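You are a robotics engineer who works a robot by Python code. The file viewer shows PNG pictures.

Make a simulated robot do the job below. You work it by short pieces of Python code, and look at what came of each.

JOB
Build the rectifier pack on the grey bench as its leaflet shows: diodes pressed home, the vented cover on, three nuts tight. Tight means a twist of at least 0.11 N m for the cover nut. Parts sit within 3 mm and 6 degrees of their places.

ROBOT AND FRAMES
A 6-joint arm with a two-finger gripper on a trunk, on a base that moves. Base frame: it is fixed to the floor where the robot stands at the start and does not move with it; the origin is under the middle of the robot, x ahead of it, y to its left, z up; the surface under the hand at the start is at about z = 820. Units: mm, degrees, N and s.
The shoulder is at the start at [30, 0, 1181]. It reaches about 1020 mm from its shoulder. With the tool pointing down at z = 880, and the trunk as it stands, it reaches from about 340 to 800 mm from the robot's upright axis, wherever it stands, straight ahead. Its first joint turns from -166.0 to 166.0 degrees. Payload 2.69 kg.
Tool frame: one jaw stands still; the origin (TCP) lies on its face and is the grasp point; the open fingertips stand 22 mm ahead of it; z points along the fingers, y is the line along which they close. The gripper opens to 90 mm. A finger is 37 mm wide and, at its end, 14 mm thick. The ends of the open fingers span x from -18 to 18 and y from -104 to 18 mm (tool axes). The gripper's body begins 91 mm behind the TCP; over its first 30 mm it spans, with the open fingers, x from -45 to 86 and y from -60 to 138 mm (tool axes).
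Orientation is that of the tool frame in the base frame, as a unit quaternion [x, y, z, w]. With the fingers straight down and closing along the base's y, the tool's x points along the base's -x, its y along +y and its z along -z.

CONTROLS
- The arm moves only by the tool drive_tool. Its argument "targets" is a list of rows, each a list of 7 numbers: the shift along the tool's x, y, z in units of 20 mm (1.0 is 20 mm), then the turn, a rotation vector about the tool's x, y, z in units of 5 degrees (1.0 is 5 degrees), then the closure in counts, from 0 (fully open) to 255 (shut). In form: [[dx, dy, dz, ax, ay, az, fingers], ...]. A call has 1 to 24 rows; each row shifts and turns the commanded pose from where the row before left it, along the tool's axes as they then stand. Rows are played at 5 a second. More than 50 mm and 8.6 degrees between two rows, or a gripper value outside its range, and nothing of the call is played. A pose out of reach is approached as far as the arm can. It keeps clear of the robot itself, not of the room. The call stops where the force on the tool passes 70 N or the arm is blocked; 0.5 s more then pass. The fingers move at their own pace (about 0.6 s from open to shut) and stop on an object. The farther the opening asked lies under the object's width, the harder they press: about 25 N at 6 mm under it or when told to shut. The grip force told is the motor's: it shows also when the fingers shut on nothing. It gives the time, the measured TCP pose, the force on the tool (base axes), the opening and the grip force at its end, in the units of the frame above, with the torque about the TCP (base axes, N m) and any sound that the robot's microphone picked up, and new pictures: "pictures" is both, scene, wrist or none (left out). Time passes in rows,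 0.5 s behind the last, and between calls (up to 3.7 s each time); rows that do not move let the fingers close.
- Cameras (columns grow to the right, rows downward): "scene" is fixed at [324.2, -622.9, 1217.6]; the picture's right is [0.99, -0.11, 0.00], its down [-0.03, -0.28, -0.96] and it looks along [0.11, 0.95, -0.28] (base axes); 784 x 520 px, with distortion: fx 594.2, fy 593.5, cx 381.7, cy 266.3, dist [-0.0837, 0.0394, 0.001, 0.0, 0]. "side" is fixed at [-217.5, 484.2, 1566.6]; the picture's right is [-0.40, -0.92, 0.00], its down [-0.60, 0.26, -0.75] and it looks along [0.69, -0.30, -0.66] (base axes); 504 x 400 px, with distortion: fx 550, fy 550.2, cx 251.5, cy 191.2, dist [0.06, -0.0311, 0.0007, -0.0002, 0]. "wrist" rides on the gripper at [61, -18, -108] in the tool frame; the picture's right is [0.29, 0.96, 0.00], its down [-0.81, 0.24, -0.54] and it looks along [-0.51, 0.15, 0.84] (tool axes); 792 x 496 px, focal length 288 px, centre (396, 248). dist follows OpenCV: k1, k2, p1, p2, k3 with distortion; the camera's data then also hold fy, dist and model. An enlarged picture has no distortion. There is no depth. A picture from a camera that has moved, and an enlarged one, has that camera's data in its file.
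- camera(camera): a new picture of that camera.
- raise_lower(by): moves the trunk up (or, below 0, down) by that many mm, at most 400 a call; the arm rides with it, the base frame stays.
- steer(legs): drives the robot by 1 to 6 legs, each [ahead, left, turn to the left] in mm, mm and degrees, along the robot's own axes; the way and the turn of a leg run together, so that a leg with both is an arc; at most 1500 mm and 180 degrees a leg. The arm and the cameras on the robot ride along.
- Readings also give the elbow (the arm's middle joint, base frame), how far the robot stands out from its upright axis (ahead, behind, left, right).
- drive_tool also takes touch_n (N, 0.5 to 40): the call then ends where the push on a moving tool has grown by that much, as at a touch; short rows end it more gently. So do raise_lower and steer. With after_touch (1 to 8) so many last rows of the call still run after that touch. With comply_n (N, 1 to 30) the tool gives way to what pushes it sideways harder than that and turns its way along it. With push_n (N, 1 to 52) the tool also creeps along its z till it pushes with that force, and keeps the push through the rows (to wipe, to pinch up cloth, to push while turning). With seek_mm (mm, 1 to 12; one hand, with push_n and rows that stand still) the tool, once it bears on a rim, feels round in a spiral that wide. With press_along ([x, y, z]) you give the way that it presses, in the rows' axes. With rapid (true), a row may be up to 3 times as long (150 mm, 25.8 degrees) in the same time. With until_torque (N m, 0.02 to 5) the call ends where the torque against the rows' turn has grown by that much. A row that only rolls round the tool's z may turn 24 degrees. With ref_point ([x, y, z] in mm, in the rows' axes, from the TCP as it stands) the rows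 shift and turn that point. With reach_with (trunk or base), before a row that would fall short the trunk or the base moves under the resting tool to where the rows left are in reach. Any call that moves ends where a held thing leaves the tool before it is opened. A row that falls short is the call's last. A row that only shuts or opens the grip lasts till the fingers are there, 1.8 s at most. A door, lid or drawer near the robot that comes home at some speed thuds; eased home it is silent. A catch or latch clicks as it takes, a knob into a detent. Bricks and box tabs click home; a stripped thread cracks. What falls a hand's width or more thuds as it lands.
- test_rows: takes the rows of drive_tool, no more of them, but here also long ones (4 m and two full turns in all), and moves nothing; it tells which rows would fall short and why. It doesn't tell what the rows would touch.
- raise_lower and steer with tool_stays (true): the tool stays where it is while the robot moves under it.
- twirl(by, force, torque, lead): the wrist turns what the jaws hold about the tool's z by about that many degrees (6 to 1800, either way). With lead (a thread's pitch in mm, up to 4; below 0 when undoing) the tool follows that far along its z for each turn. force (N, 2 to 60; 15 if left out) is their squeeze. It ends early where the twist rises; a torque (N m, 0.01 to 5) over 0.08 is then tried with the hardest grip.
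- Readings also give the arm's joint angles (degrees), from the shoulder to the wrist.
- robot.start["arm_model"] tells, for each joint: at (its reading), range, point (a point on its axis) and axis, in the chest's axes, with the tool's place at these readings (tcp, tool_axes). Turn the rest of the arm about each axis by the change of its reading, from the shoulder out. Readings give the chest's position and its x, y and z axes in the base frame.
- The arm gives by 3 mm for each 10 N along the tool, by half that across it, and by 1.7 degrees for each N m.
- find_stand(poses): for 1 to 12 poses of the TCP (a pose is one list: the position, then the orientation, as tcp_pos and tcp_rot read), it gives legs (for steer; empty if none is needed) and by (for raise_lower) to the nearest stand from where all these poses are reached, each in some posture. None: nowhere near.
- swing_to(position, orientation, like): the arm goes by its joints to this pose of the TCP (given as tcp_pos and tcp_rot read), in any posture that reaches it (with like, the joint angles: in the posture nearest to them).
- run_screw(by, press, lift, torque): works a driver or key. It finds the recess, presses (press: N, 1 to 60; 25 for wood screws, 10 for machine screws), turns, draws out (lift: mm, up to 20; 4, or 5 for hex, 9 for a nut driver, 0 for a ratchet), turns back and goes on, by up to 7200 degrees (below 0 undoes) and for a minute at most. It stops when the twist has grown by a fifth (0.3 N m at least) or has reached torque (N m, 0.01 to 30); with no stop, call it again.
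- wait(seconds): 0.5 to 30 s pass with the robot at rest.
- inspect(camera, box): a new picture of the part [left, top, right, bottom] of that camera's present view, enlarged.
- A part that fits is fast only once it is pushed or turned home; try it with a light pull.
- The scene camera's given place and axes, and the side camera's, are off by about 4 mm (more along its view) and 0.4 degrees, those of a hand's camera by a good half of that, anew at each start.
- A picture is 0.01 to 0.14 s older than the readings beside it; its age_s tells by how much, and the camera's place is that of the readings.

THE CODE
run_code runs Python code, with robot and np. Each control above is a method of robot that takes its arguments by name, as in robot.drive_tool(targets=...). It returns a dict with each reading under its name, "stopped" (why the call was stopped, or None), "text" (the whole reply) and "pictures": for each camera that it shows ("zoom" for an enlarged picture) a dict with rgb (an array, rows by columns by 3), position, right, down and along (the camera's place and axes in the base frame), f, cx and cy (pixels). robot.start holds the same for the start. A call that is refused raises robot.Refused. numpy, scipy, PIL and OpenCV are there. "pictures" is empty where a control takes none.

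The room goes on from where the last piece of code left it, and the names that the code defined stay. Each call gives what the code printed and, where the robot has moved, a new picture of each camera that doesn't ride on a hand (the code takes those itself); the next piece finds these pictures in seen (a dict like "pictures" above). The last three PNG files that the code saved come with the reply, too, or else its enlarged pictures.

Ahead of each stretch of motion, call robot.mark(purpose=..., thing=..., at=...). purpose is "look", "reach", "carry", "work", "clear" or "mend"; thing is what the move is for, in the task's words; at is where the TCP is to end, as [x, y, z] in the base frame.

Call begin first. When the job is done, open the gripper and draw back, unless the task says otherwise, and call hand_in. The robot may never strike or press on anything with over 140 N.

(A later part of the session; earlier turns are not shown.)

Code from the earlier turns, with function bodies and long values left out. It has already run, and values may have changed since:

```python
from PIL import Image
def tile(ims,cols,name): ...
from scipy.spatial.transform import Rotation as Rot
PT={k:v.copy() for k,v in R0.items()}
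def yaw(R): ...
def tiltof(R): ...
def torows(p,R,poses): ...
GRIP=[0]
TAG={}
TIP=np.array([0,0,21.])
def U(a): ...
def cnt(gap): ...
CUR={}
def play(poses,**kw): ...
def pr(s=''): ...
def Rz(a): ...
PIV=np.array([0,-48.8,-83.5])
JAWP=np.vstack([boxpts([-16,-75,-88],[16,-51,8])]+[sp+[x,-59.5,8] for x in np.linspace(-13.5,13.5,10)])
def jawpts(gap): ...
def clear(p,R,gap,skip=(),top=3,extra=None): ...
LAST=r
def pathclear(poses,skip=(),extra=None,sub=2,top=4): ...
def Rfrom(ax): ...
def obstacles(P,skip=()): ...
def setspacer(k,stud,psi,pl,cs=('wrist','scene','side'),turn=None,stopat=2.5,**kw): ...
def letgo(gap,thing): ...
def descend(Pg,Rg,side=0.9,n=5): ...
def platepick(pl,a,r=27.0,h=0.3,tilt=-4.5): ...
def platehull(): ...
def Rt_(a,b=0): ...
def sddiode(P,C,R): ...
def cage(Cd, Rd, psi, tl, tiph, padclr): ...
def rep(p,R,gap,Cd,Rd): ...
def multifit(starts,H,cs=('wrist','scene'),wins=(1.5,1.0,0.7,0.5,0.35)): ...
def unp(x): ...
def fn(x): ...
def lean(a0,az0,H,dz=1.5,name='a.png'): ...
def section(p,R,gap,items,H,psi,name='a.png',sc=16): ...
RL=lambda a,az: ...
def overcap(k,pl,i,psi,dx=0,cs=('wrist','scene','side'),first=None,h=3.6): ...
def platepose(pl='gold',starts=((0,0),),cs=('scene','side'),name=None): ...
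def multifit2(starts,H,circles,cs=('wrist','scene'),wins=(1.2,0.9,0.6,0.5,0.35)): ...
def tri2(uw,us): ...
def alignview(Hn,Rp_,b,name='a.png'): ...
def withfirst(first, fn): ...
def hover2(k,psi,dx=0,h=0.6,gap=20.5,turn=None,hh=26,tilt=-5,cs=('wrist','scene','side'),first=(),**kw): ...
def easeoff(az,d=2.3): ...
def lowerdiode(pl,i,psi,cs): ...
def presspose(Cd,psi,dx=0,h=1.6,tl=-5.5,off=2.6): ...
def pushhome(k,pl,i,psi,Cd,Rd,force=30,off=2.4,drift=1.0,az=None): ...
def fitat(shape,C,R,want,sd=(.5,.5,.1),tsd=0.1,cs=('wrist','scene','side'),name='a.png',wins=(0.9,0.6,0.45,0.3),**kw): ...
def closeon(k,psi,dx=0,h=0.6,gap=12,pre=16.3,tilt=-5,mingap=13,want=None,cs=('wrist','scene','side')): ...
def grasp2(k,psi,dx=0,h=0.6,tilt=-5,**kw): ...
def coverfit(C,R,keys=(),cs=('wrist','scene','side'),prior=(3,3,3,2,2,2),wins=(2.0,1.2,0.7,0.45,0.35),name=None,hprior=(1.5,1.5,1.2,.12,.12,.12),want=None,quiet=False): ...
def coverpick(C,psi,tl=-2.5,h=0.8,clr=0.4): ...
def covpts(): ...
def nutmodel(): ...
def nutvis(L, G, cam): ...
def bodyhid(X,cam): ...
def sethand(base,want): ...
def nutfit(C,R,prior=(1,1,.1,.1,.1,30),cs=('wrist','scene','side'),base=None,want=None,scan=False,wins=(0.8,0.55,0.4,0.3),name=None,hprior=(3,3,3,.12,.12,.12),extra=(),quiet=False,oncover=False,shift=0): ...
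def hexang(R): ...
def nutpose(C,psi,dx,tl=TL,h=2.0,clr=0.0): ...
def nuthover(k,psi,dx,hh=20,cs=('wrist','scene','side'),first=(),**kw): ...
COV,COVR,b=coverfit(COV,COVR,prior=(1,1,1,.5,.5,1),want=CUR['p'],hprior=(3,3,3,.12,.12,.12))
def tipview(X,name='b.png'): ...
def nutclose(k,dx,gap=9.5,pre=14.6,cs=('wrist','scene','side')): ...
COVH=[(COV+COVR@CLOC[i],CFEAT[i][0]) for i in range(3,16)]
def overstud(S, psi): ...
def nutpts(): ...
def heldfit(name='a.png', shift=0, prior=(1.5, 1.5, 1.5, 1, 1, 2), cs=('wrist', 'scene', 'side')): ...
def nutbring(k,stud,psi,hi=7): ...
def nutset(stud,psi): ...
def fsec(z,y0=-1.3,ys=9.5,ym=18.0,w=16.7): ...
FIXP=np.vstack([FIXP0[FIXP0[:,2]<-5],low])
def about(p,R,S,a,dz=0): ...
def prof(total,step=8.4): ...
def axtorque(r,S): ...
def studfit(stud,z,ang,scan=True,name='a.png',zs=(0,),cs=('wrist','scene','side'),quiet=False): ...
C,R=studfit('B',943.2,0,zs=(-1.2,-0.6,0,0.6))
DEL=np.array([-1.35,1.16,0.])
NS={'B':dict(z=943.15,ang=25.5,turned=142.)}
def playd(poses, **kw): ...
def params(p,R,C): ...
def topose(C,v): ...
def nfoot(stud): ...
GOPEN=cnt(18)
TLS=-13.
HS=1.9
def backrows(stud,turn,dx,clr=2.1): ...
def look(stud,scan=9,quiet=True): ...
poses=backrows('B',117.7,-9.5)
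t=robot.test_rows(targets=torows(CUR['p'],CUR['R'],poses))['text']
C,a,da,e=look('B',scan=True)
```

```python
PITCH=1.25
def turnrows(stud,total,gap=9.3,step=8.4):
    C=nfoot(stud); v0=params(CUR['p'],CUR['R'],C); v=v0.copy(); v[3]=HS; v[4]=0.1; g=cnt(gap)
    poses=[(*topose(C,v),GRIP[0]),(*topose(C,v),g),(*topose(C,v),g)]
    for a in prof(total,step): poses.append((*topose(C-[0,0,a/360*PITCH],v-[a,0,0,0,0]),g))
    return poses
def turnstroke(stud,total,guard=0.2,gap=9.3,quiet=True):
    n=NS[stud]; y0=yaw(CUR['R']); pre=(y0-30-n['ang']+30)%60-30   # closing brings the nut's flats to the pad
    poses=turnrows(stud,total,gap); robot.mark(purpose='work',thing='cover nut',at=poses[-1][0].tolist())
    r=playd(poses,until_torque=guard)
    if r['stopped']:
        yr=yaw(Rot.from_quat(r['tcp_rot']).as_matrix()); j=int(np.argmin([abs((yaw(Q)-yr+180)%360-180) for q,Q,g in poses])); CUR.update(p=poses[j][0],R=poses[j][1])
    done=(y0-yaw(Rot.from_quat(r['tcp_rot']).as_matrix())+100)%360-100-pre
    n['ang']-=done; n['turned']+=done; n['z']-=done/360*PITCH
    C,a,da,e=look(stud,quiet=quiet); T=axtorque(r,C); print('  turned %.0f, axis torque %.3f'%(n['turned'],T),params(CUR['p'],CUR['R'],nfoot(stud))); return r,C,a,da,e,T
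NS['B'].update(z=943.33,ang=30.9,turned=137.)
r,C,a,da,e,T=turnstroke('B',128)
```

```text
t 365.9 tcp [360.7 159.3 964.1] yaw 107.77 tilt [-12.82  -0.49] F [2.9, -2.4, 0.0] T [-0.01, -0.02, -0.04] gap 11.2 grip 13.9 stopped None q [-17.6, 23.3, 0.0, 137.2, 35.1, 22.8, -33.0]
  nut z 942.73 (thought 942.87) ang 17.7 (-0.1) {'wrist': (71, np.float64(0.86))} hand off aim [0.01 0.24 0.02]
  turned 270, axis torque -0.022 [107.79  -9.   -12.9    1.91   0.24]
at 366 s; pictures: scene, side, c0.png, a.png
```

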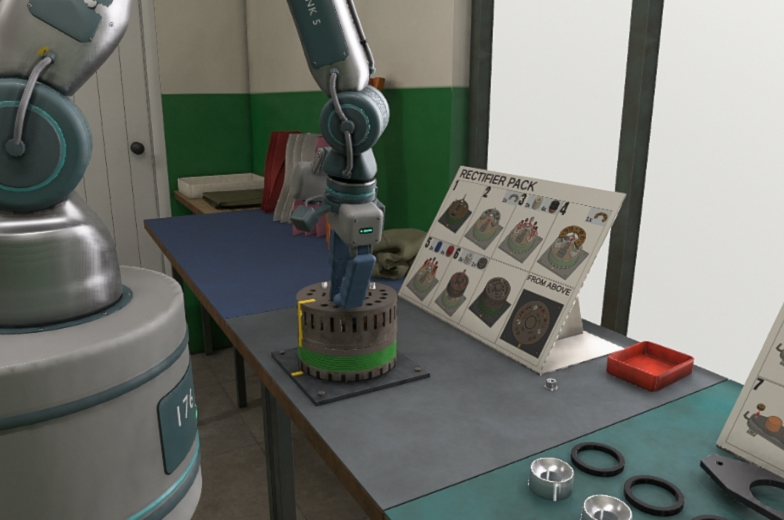

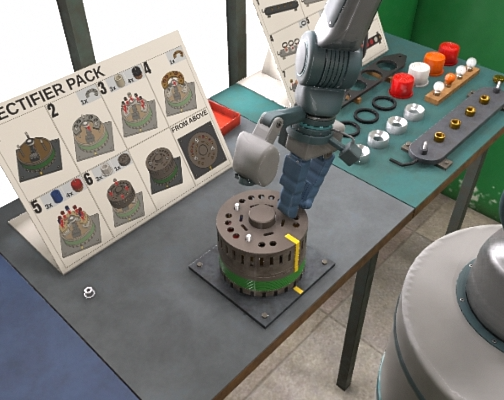

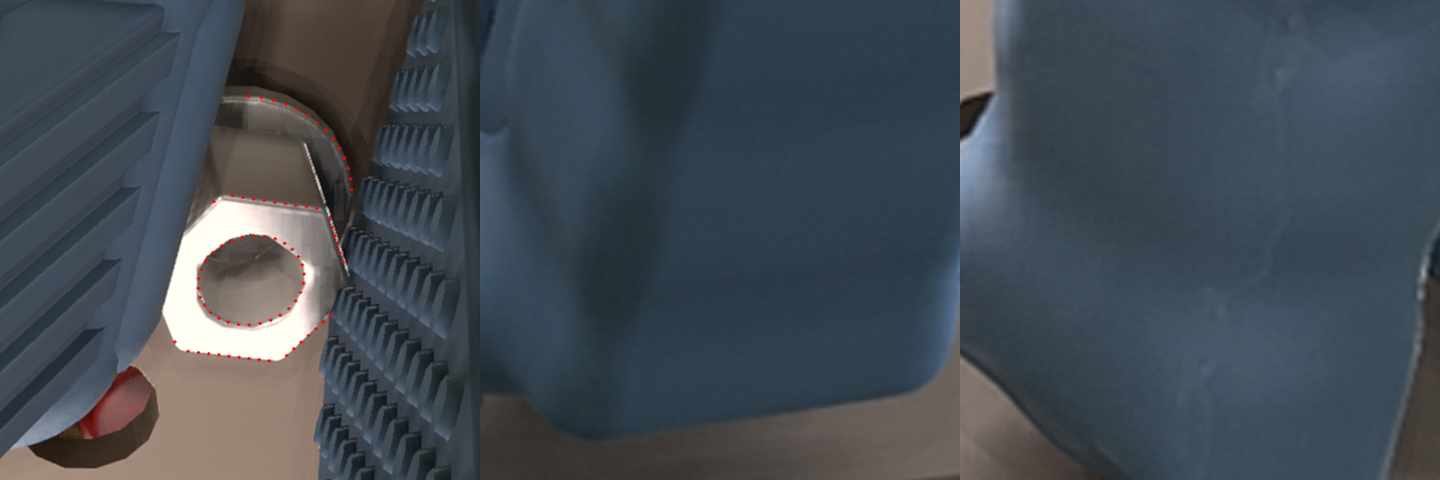

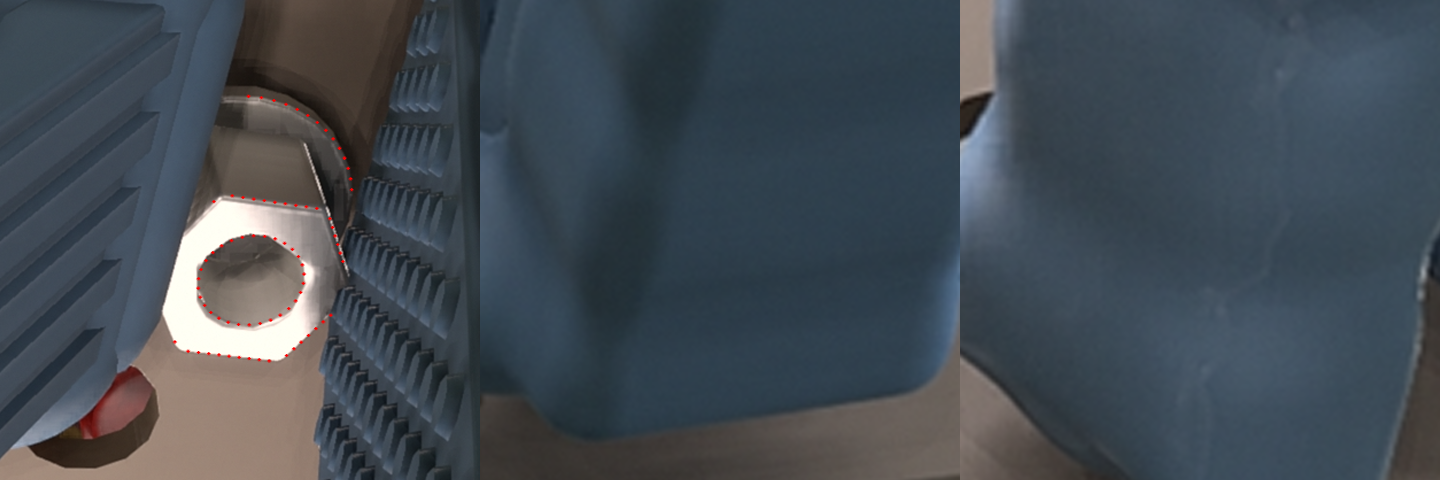

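```python
def cycle(stud,psi0,dx,total=None,psi1=None,guard=0.2,gap=9.3,step=8.4):
    n=NS[stud]; y0=yaw(CUR['R']); flat=n['ang']+30; tgt=psi0+(flat-psi0+30)%60-30; turn=(tgt-y0)%360
    poses=backrows(stud,turn,dx); c=pathclear(poses,('stud'+stud,'bearing','cover'),top=1); assert c[0][0]>1.5,c
    robot.mark(purpose='work',thing='cover nut',at=poses[-1][0].tolist())
    r=playd(poses); assert not r['stopped'] and np.linalg.norm(r['contact_force'])<4
    C,a,da,e=look(stud); assert abs(da)<9 and abs(C[2]-n['z'])<0.8 and np.abs(e).max()<2
    n['ang']+=da; n['turned']-=da; n['z']+=(C[2]-n['z'])*0.6
    return turnstroke(stud,(yaw(CUR['R'])-psi1)%360,guard,gap)
for j in range(4):
    r,C,a,da,e,T=cycle('B',227.7,-9,psi1=107.7)
    if r['stopped'] or abs(da)>6 or abs(T)>0.09 or not 10<r['finger_gap']<12.5: break
print(NS)
```

```text
t 371.3 tcp [374.4 150.1 964.1] yaw 227.92 tilt [-13.32  -0.41] F [-0.2, 0.4, 0.4] T [0.02, 0.04, -0.01] gap 17.4 grip 0.1 stopped None q [-26.3, 28.4, 0.0, 126.3, -7.3, 37.9, -105.4]
  nut z 942.88 (thought 942.87) ang 18.1 (+0.3) {'wrist': (114, np.float64(0.92)), 'side': (87, np.float64(0.83))} hand off aim [ 0.16  0.78 -0.62]
t 375.7 tcp [361.4 160.  964.9] yaw 107.66 tilt [-13.44  -0.34] F [2.6, -4.4, 0.4] T [-0.05, -0.07, -0.06] gap 10.7 grip 11.3 stopped None q [-17.3, 23.4, 0.0, 137.2, 35.8, 23.0, -33.8]
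  nut z 942.29 (thought 942.46) ang 14.8 (-2.9) {'wrist': (80, np.float64(0.91))} hand off aim [-0.77 -0.11  0.19]
  turned 390, axis torque -0.021 [107.65  -9.03 -13.24   2.08   0.26]
t 380.9 tcp [374.4 150.3 963.8] yaw 227.99 tilt [-13.21  -0.1 ] F [0.7, -0.4, 0.7] T [-0.03, 0.01, -0.01] gap 16.7 grip 0.1 stopped None q [-26.5, 28.3, 0.0, 126.4, -7.8, 37.7, -104.7]
  nut z 942.46 (thought 942.46) ang 16.5 (-1.2) {'wrist': (112, np.float64(0.93)), 'side': (89, np.float64(0.9))} hand off aim [ 0.54  0.77 -0.27]
t 385.3 tcp [361.2 158.8 964.7] yaw 107.41 tilt [-13.07  -0.38] F [3.1, -2.7, 0.6] T [-0.05, -0.07, 0.0] gap 10.8 grip 10.3 stopped None q [-17.5, 23.3, 0.0, 137.2, 35.4, 22.8, -33.0]
  nut z 941.79 (thought 942.05) ang 16.8 (-0.6) {'wrist': (76, np.float64(0.89))} hand off aim [0.06 0.13 0.86]
  turned 510, axis torque 0.019 [107.37  -8.62 -13.     2.74   0.31]
t 390.5 tcp [374.6 149.4 964.1] yaw 227.94 tilt [-13.    -0.54] F [0.7, 0.2, 0.0] T [0.0, 0.0, 0.03] gap 16.9 grip 0.1 stopped None q [-26.2, 28.3, 0.0, 126.4, -7.1, 37.8, -105.6]
  nut z 942.09 (thought 942.05) ang 16.6 (-0.8) {'wrist': (113, np.float64(0.87)), 'side': (94, np.float64(0.91))} hand off aim [0.03 0.38 0.53]
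t 395.5 tcp [361.  160.  964.2] yaw 107.41 tilt [-12.85  -0.34] F [2.6, -3.3, 0.1] T [-0.02, -0.01, -0.02] gap 11.3 grip 11.0 stopped None q [-17.6, 23.5, 0.0, 137.2, 35.4, 22.6, -32.9]
  nut z 941.46 (thought 941.66) ang 16.8 (-0.6) {'wrist': (74, np.float64(0.88))} hand off aim [-0.23  0.16  0.19]
  turned 630, axis torque 0.006 [107.48  -8.56 -12.9    2.06   0.28]
t 400.7 tcp [374.9 149.3 962.9] yaw 227.82 tilt [-13.21  -0.44] F [0.1, -0.7, -1.0] T [-0.01, -0.01, -0.01] gap 17.2 grip 0.0 stopped None q [-26.2, 28.4, 0.0, 126.5, -7.1, 37.6, -105.5]
  nut z 941.66 (thought 941.66) ang 17.2 (-0.2) {'wrist': (111, np.float64(0.91)), 'side': (91, np.float64(0.91))} hand off aim [-0.16  0.72 -0.33]
t 406.0 tcp [360.6 162.5 964.8] yaw 107.77 tilt [-12.93  -0.51] F [-0.5, 3.5, 7.8] T [0.0, -0.09, 0.03] gap 4.9 grip 0.1 stopped stopped in row 19: the held thing left the tool; the commanded pose is now the measured one q [-17.6, 23.4, 0.0, 137.0, 35.2, 22.9, -33.0]
  > stopped in row 19: the held thing left the tool; the commanded pose is now the measured one
  nut z 941.22 (thought 941.24) ang 23.4 (+5.6) {'wrist': (16, np.float64(1.0)), 'scene': (9, np.float64(0.78))} hand off aim [-0.23  1.81  2.03]
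  turned 750, axis torque -0.001 [107.69  -7.63 -12.91   3.91   2.31]
{'B': {'z': np.float64(941.2412448342056), 'ang': np.float64(-582.2303005062897), 'turned': np.float64(750.1303005062897)}}
at 406 s; pictures: scene, side, c0.png, a.png
```

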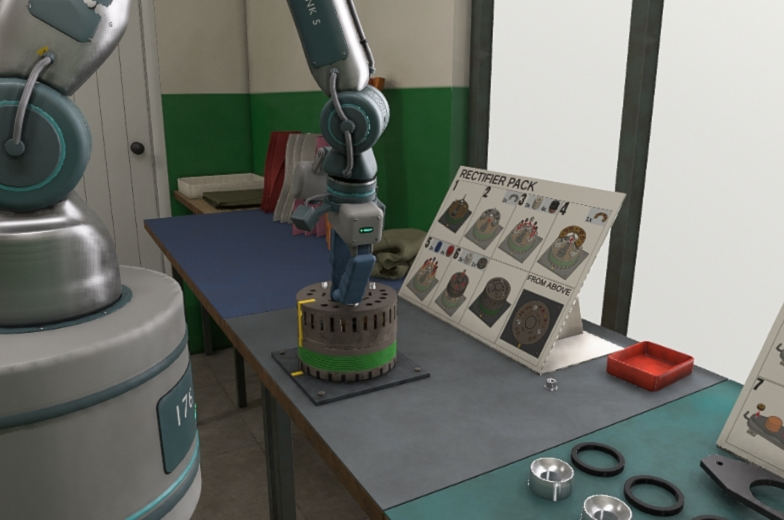

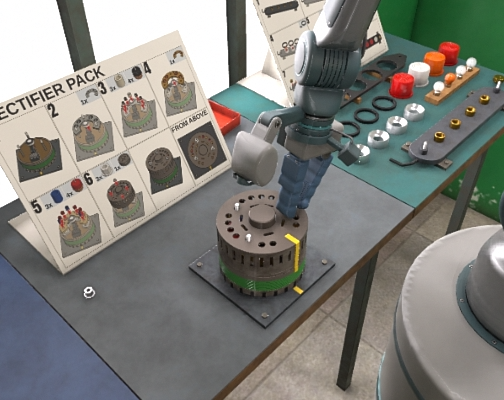

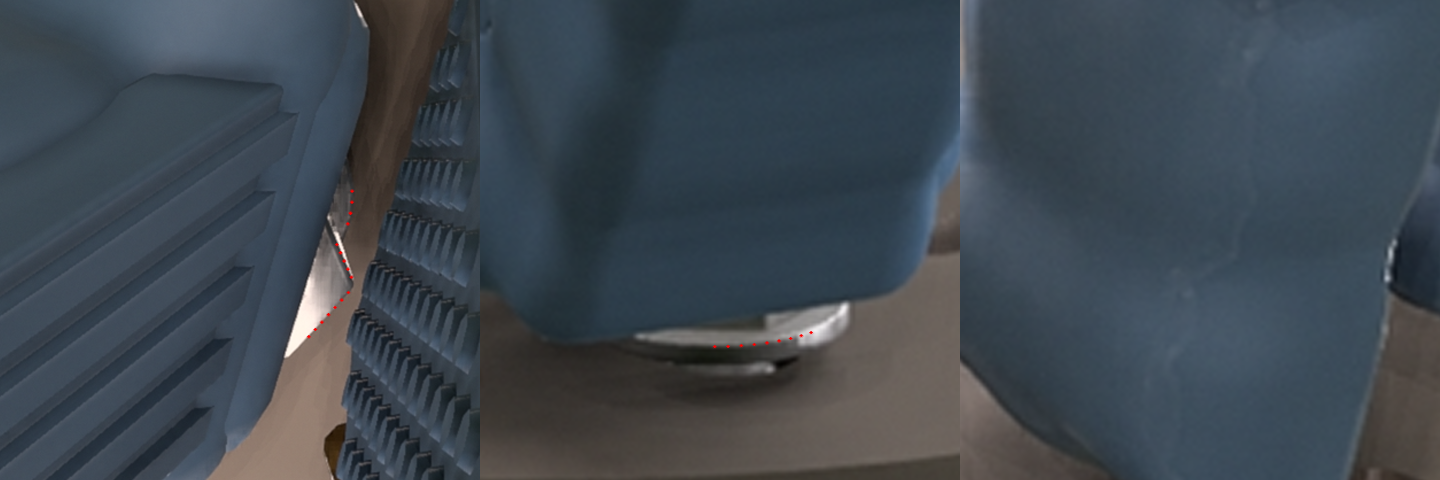

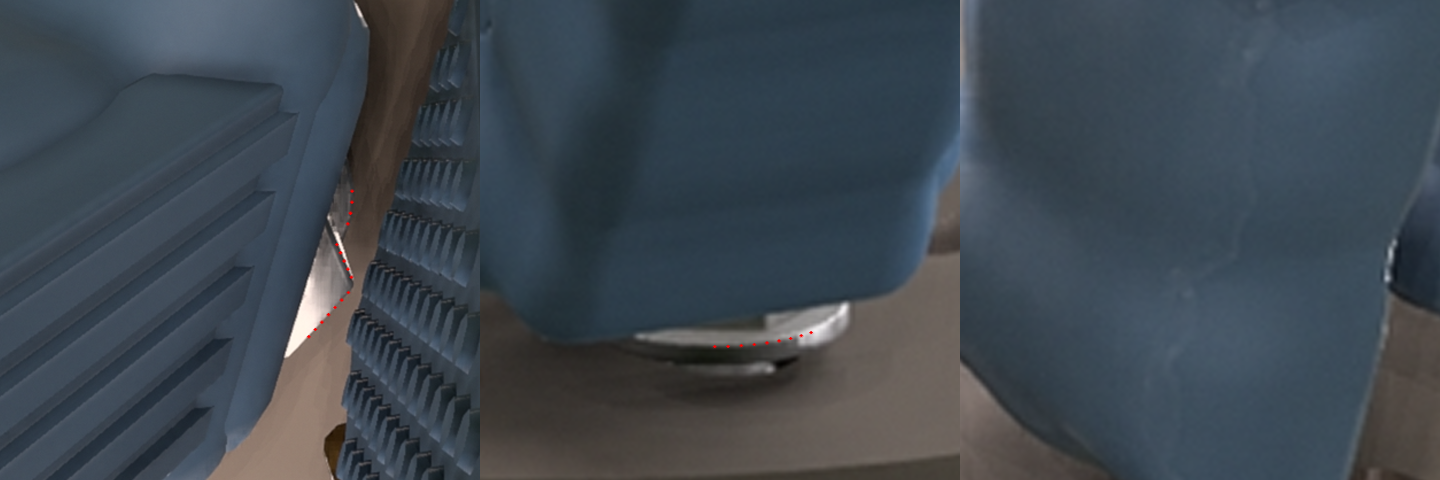

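```python
import inspect as _insp
print(FIXP.shape, FIXP.min(0),FIXP.max(0))
```

```text
(2654, 3) [-19.5  -1.3 -91. ] [19.5 22.  21. ]
at 406 s; pictures: none, as the robot has not moved
```

```python
print(TIP,PIV,JAWP.shape,DEL,TLS,HS,GOPEN)
# jaw profile in tool y,z for gap 13
J=jawpts(13.0); sel=J[J[:,2]>5]
for z in np.arange(8,27,1.0):
    s=sel[(sel[:,2]>=z-.5)&(sel[:,2]<z+.5)]
    if len(s): print(z,'y %.1f..%.1f x %.1f..%.1f'%(s[:,1].min(),s[:,1].max(),s[:,0].min(),s[:,0].max()))
tipview(nfoot('B')+[0,0,8])
w=robot.camera(camera='wrist')['pictures']['wrist']; Image.fromarray(w['rgb']).save('a.png')
print({k:LAST[k] for k in ('contact_force','wrist_torque','finger_gap','tcp_pos')})
```

```text
[ 0.  0. 21.] [  0.  -48.8 -83.5] (3194, 3) [-1.35  1.16  0.  ] -13.0 1.9 206.2678062678063
8.0 y -39.6..-16.1 x -22.7..22.7
9.0 y -32.9..-15.0 x -22.7..22.7
10.0 y -35.7..-27.8 x -21.0..21.0
11.0 y -38.4..-17.7 x -21.0..21.0
12.0 y -29.1..-16.8 x -21.0..21.0
13.0 y -29.8..-20.2 x -18.4..18.4
14.0 y -23.2..-19.6 x -18.4..18.4
15.0 y -26.6..-23.0 x -15.2..15.2
{'contact_force': [-0.5, 3.5, 7.8], 'wrist_torque': [0.0, -0.09, 0.03], 'finger_gap': 4.9, 'tcp_pos': [360.6, 162.5, 964.8]}
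at 406 s; pictures: b.png, a.png
```

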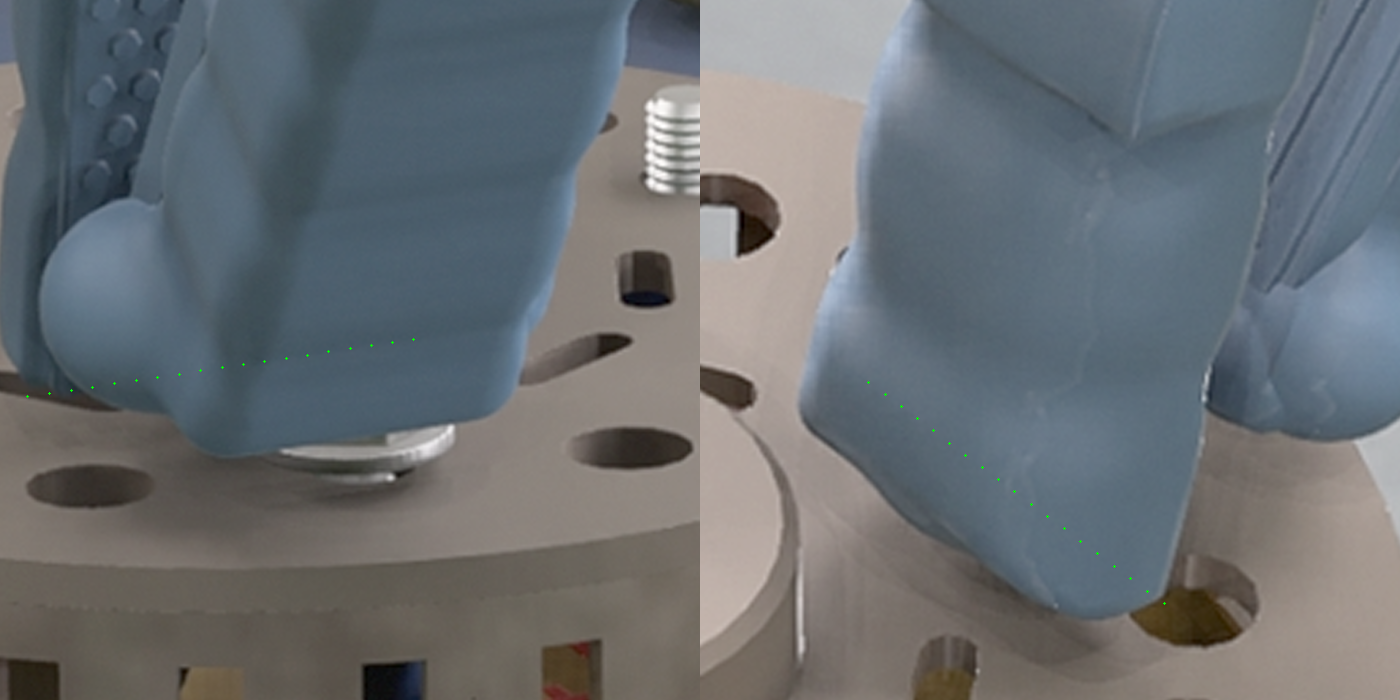

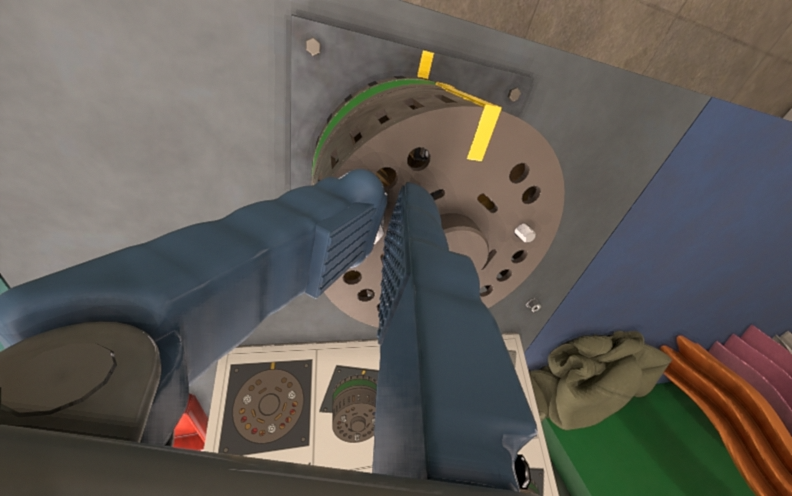

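```python
from PIL import ImageDraw
def profim(tl,h,gap,clr=0):
    C=np.zeros(3); p,R=nutpose(C,90,0,tl=tl,h=h,clr=clr); im=Image.new('RGB',(700,500),'white'); d=ImageDraw.Draw(im)
    f=lambda y,z:(420+y*12,450-z*12)
    d.line([f(-35,0),f(23,0)],'black'); d.polygon([f(-9,0),f(-9,1.2),f(-6.5,1.2),f(-6.5,11.2),f(6.5,11.2),f(6.5,1.2),f(9,1.2),f(9,0)],outline='black')
    for Q,c in ((FIXP,'blue'),(jawpts(gap),'red')):
        X=p+Q@R.T
        for x in X[X[:,2]<36]:
            u,v=f(x[1],x[2]); d.ellipse([u-1.5,v-1.5,u+1.5,v+1.5],fill=c)
    J=p+jawpts(gap)@R.T; d.text((10,10),'tl %.0f h %.1f gap %.1f  jaw low %.1f'%(tl,h,gap,J[:,2].min()),'black'); return np.array(im)
tile([profim(-13,1.9,11),profim(-13,3.9,4.9,2.3),profim(-16,1.6,11),profim(-16,1.6,18)],2,'a.png')
print(JAWP[JAWP[:,2]>JAWP[:,2].max()-18][:,1:].round(1)[::1].tolist()[:5]); 
import itertools
u=np.unique(JAWP[:,1:].round(1),axis=0); print(u[u[:,1]>-15].tolist())
```

```text
[[-75.0, 2.0], [-75.0, 5.0], [-75.0, 8.0], [-72.0, 2.0], [-72.0, 5.0]]
[[-75.0, -13.0], [-75.0, -10.0], [-75.0, -7.0], [-75.0, -4.0], [-75.0, -1.0], [-75.0, 2.0], [-75.0, 5.0], [-75.0, 8.0], [-72.0, -13.0], [-72.0, -10.0], [-72.0, -7.0], [-72.0, -4.0], [-72.0, -1.0], [-72.0, 2.0], [-72.0, 5.0], [-72.0, 8.0], [-69.0, -13.0], [-69.0, -10.0], [-69.0, -7.0], [-69.0, -4.0], [-69.0, -1.0], [-69.0, 2.0], [-69.0, 5.0], [-69.0, 6.2], [-69.0, 8.0], [-69.0, 9.8], [-67.8, 6.4], [-67.8, 9.6], [-67.7, 2.9], [-67.7, 13.1], [-66.7, 3.5], [-66.7, 12.5], [-66.0, -13.0], [-66.0, -10.0], [-66.0, -7.0], [-66.0, -4.0], [-66.0, -1.0], [-66.0, 2.0], [-66.0, 5.0], [-66.0, 8.0], [-65.7, 6.8], [-65.7, 9.2], [-65.3, 0.3], [-65.3, 15.7], [-64.9, 4.7], [-64.9, 11.3], [-64.6, 1.2], [-64.6, 14.8], [-63.3, 3.0], [-63.3, 13.0], [-63.0, -13.0], [-63.0, -10.0], [-63.0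, -7.0], [-63.0, -4.0], [-63.0, -1.0], [-63.0, 2.0], [-63.0, 5.0], [-63.0, 8.0], [-62.8, 7.4], [-62.8, 8.6], [-62.3, 6.2], [-62.3, 9.8], [-62.1, -1.3], [-62.1, 17.3], [-61.8, -0.2], [-61.8, 16.2], [-61.5, 5.3], [-61.5, 10.7], [-61.2, 1.9], [-61.2, 14.1], [-60.4, 4.8], [-60.4, 11.2], [-60.0, -13.0], [-60.0, -10.0], [-60.0, -7.0], [-60.0, -4.0], [-60.0, -1.0], [-60.0, 2.0], [-60.0, 5.0], [-60.0, 8.0], [-59.5, 8.0], [-59.2, 4.7], [-59.2, 11.3], [-58.9, 1.7], [-58.9, 14.3], [-58.7, -0.5], [-58.7, 16.5], [-58.6, -1.6], [-58.6, 17.6], [-58.0, 5.0], [-58.0, 11.0], [-57.0, -13.0], [-57.0, -10.0], [-57.0, -7.0], [-57.0, -4.0], [-57.0, -1.0], [-57.0, 2.0], [-57.0, 5.0], [-57.0, 5.7], [-57.0, 8.0], [-57.0, 10.3], [-56.7, 2.4], [-56.7, 13.6], [-56.4, 6.8], [-56.4, 9.2], [-56.1, 8.0], [-55.7, 0.4], [-55.7, 15.6], [-55.2, -0.6], [-55.2, 16.6], [-54.8, 3.8], [-54.8, 12.2], [-54.0, -13.0], [-54.0, -10.0], [-54.0, -7.0], [-54.0, -4.0], [-54.0, -1.0], [-54.0, 2.0], [-54.0, 5.0], [-54.0, 8.0], [-53.6, 5.7], [-53.6, 10.3], [-53.2, 2.3], [-53.2, 8.0], [-53.2, 13.7], [-52.4, 1.5], [-52.4, 14.5], [-51.6, 4.9], [-51.6, 11.1], [-51.0, -13.0], [-51.0, -10.0], [-51.0, -7.0], [-51.0, -4.0], [-51.0, -1.0], [-51.0, 2.0], [-51.0, 5.0], [-51.0, 8.0], [-50.5, 4.5], [-50.5, 11.5], [-49.8, 8.0]]
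at 406 s; pictures: a.png
```

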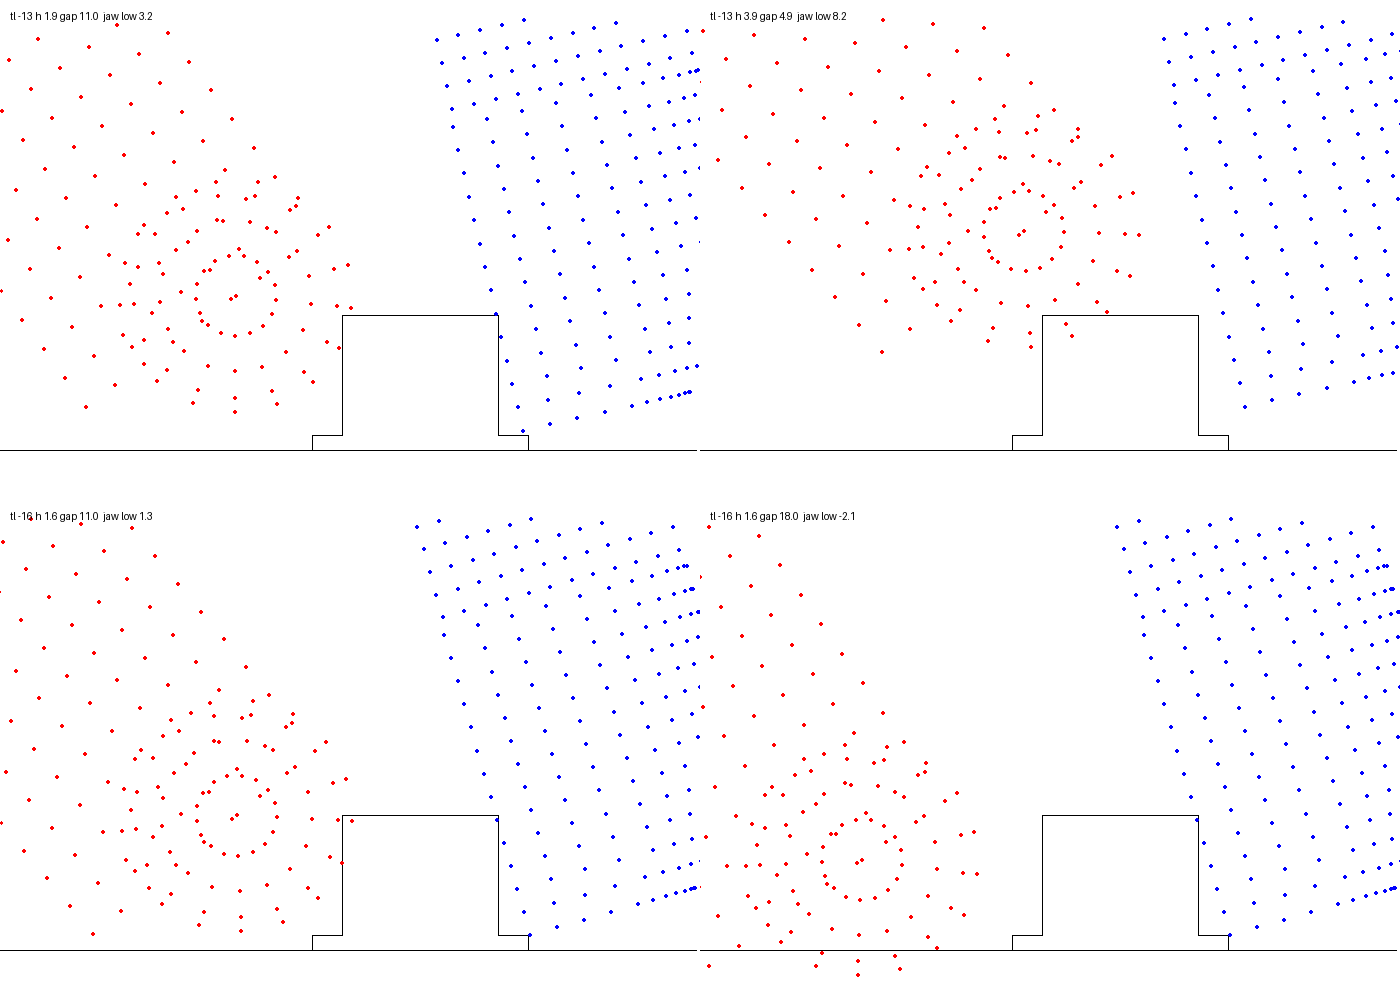

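```python
print(LAST.get('grasp_force'))
TLS=-15.0; HS=1.4; GAPO=17.3; GOPEN=cnt(GAPO); ZC=938.55
def jawlow(tl,h,gap):
    p,R=nutpose(np.zeros(3),90,0,tl=tl,h=h); return (p+jawpts(gap)@R.T)[:,2].min()
def hopen(stud,m=0.5): return max(HS+0.3,ZC+m-NS[stud]['z']-jawlow(TLS,0,GAPO))
print('jaw low shut %.2f open %.2f, hopen %.2f'%(jawlow(TLS,HS,11.2),jawlow(TLS,HS,GAPO),hopen('B')))
C=nfoot('B'); v0=params(CUR['p'],CUR['R'],C); print(v0)
va=v0+[0,0,0,6.5,0]; v1=np.array([229.0,-9,TLS,HS+2.8,2.1])
poses=[(*topose(C,v0+[0,0,0,3,0]),GRIP[0]),(*topose(C,va),GRIP[0]),(*topose(C,va),GRIP[0])]
for i,s in enumerate(prof(v1[0]-v0[0])/(v1[0]-v0[0])):
    v=va+(v1-va)*s; v[3]=va[3]+(v1[3]-va[3])*np.clip((s-0.45)/0.55,0,1); poses.append((*topose(C,v),GOPEN))
print(pathclear(poses,('studB','bearing','cover'),top=2))
for psi in (228,200,170,140,108):
    print(psi,clear(*topose(C-[0,0,2.7],[psi,-9,TLS,HS,0]),11.2,('studB','bearing','cover'),top=2),clear(*topose(C-[0,0,2.7],[psi,-9,TLS,HS+2,2.1]),17.3,('studB','bearing','cover'),top=2))
PEND=poses
```

```text
0.1
jaw low shut 1.70 open -1.42, hopen 1.70
[107.69  -7.63 -12.91   3.91   2.31]
[(3.9, 18, 'jaw', 'knob'), (4.8, 0, 'fix', 'knob')]
228 [(6.1, 'jaw', 'knob'), (21.6, 'jaw', 'shaft')] [(4.1, 'jaw', 'knob'), (19.6, 'jaw', 'shaft')]
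200 [(12.6, 'jaw', 'knob'), (22.7, 'fix', 'knob')] [(13.1, 'jaw', 'knob'), (22.6, 'jaw', 'gold')]
170 [(18.6, 'fix', 'knob'), (21.0, 'jaw', 'knob')] [(18.6, 'fix', 'knob'), (22.6, 'jaw', 'gold')]
140 [(10.0, 'fix', 'knob'), (23.1, 'fix', 'gold')] [(9.2, 'fix', 'knob'), (22.6, 'jaw', 'gold')]
108 [(5.4, 'fix', 'knob'), (21.1, 'fix', 'shaft')] [(4.1, 'fix', 'knob'), (20.6, 'fix', 'shaft')]
at 406 s; pictures: none, as the robot has not moved
```

```python
v1[1]=-8
poses=[(*topose(C,v0+[0,0,0,3,0]),GRIP[0]),(*topose(C,va),GRIP[0]),(*topose(C,va),GRIP[0])]
for i,s in enumerate(prof(v1[0]-v0[0])/(v1[0]-v0[0])):
    v=va+(v1-va)*s; v[3]=va[3]+(v1[3]-va[3])*np.clip((s-0.45)/0.55,0,1); poses.append((*topose(C,v),GOPEN))
robot.mark(purpose='mend',thing='cover nut',at=poses[-1][0].tolist())
r=playd(poses)
C_,a,da,e=look('B',scan=True,quiet=False); print(params(CUR['p'],CUR['R'],nfoot('B')))
tipview(nfoot('B')+[0,0,8])
```

```text
t 410.2 tcp [374.7 148.2 963.7] yaw 229.46 tilt [-15.1   -0.42] F [0.0, -0.7, 0.2] T [-0.02, 0.02, 0.0] gap 16.4 grip 0.0 stopped None q [-26.6, 29.2, 0.0, 125.2, -8.5, 39.9, -105.6]
wrist n112 81%, side n104 84%, holes n109 99%
  nut [371.   157.84 941.25] flat at 35.5 axis [0.13 0.04] sd [0.05 0.04 0.04 0.19 0.19 0.6 ] in tool [-10.23 -12.82  20.78] [-0.31 14.85]
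  hand tool [374.34 145.79 964.59] tip [370.66 141.72 944.32] yaw 229.38 tilt [-15.14  -0.39]
  nut z 941.25 (thought 941.24) ang 35.5 (+17.7) {'wrist': (112, np.float64(0.81)), 'side': (104, np.float64(0.84))} hand off aim [ 1.31 -2.18 -1.14]
[229.38 -10.23 -15.14   3.08   2.68]
at 410 s; pictures: scene, side, c0.png, a.png, b.png
```

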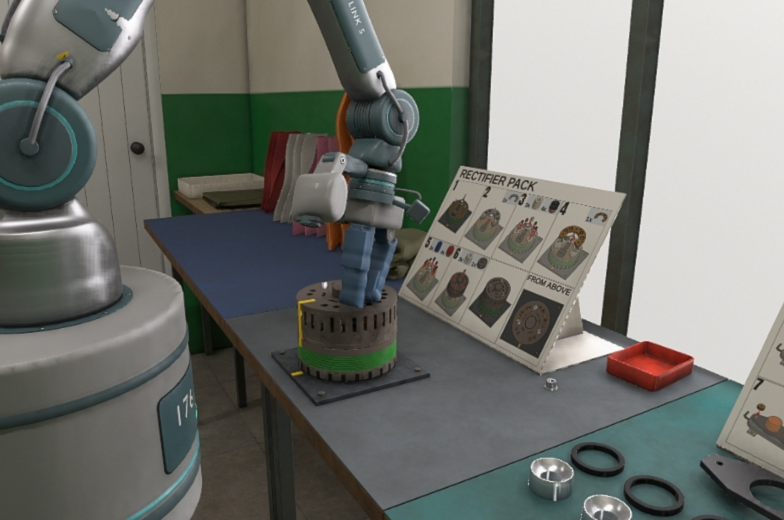

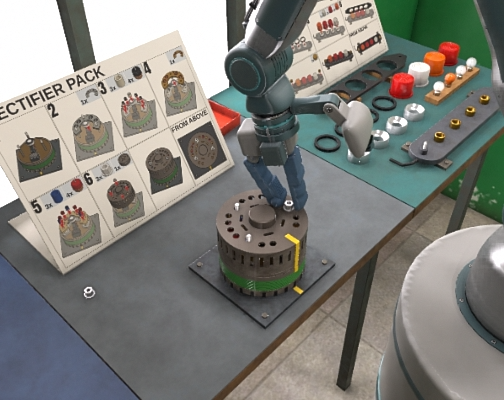

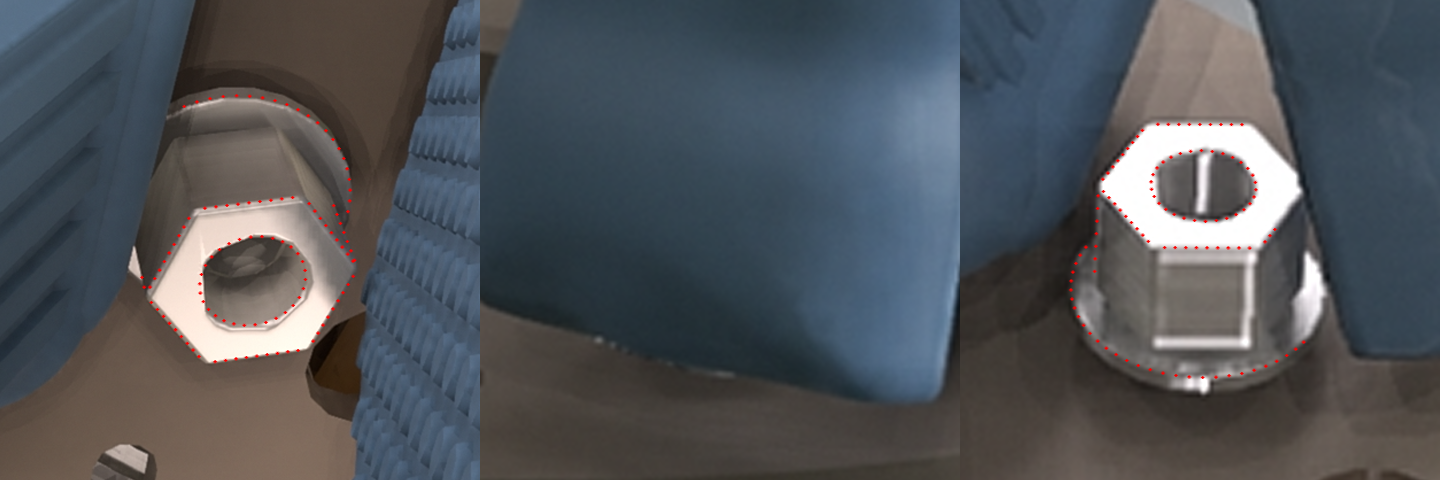

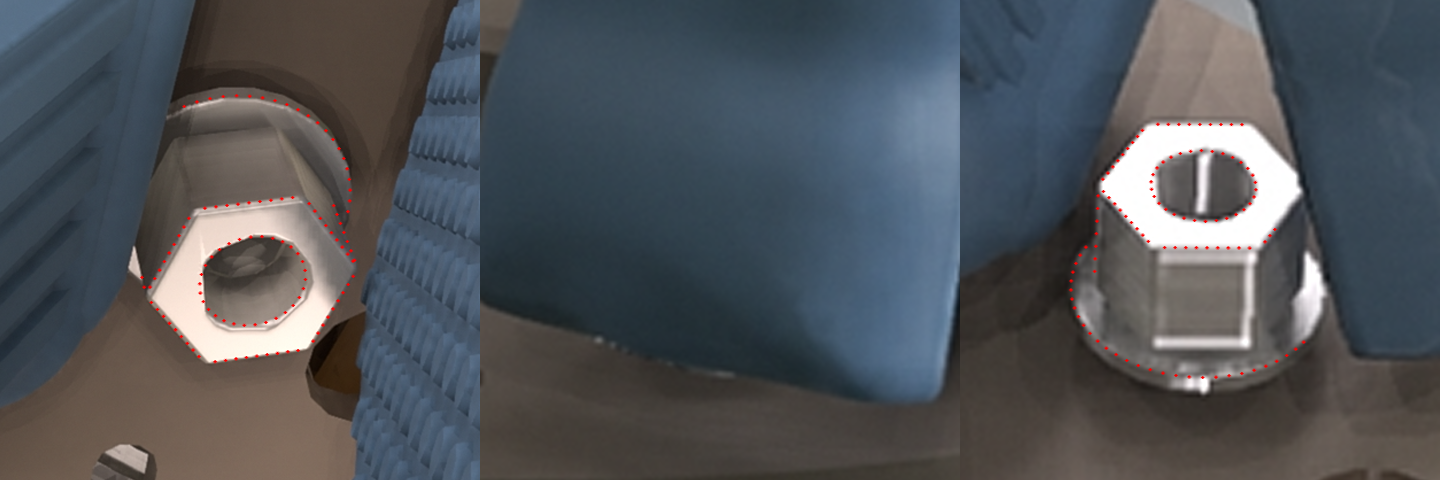

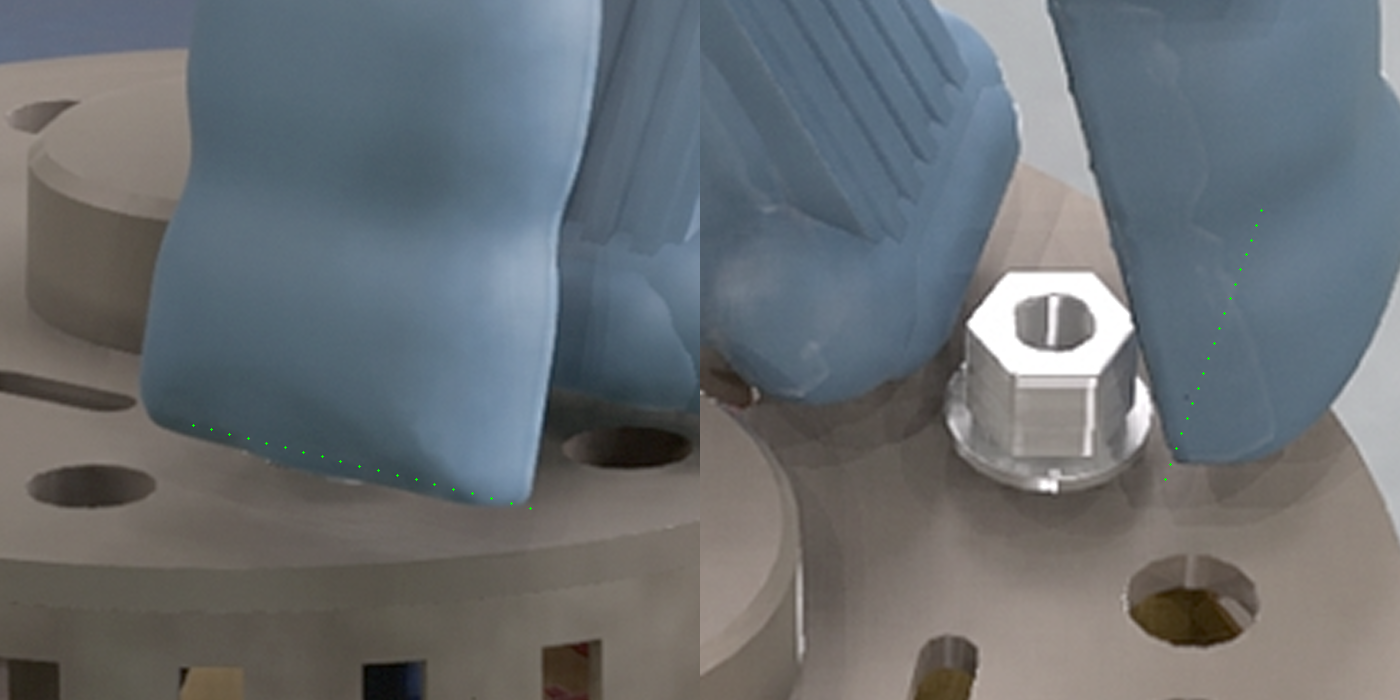

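```python
n=NS['B']; n['turned']-=17.7; n['ang']+=17.7; n['z']=941.25
C=nfoot('B')
for psi in (235,240,245.5):
  for dx in (-8,-9,-10):
    print(psi,dx,clear(*topose(C,[psi,dx,TLS,HS,0]),11.2,('studB','bearing','cover'),top=1),clear(*topose(C,[psi,dx,TLS,HS+.5,1]),16.4,('studB','bearing','cover'),top=1))
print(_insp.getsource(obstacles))
```

```text
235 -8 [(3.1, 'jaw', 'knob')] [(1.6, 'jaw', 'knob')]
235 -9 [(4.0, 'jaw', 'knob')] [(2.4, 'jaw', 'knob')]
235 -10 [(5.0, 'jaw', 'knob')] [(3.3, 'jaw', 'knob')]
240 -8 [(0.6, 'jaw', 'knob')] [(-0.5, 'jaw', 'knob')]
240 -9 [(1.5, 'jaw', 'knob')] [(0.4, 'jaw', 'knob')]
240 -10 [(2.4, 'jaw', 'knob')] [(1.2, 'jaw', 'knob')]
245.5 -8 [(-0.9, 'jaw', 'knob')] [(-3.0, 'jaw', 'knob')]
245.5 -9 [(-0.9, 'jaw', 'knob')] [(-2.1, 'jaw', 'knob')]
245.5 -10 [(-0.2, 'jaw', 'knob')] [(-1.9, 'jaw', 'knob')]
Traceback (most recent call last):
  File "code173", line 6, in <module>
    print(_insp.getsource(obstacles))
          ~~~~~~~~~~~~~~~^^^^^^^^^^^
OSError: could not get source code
at 410 s; pictures: none, as the robot has not moved
```

```python
C=nfoot('B'); v=np.array([231,-9,TLS,HS,0.6]); g=cnt(10.0)
poses=[(*topose(C,v),GRIP[0]),(*topose(C,v),GRIP[0]),(*topose(C,v-[0,0,0,0,.3]),g),(*topose(C,v-[0,0,0,0,.5]),g)]
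robot.mark(purpose='work',thing='cover nut',at=poses[-1][0].tolist())
r=playd(poses)
C_,a,da,e=look('B',scan=True,quiet=False); print(params(CUR['p'],CUR['R'],nfoot('B')))
tipview(nfoot('B')+[0,0,8])
```

```text
t 411.7 tcp [374.5 150.8 962.3] yaw 231.07 tilt [-15.11   0.34] F [-2.5, 0.3, 1.5] T [-0.05, 0.08, 0.01] gap 11.5 grip 12.6 stopped None q [-27.6, 29.4, 0.0, 125.2, -9.8, 39.5, -105.2]
wrist n72 78%, side n57 86%, holes n152 98%
  nut [370.98 157.83 941.24] flat at 23.0 axis [-0.1  -0.07] sd [0.06 0.04 0.05 0.21 0.23 0.92] in tool [ -8.   -10.61  19.51] [ 0.16 15.16]
  hand tool [373.95 148.88 962.88] tip [370.55 144.54 942.61] yaw 231.11 tilt [-15.22   0.2 ]
  nut z 941.24 (thought 941.25) ang 23.0 (-12.5) {'wrist': (72, np.float64(0.78)), 'side': (57, np.float64(0.86))} hand off aim [-0.98  0.49 -0.06]
[231.11  -7.99 -15.22   1.36   0.38]
at 412 s; pictures: scene, side, c0.png, a.png, b.png
```

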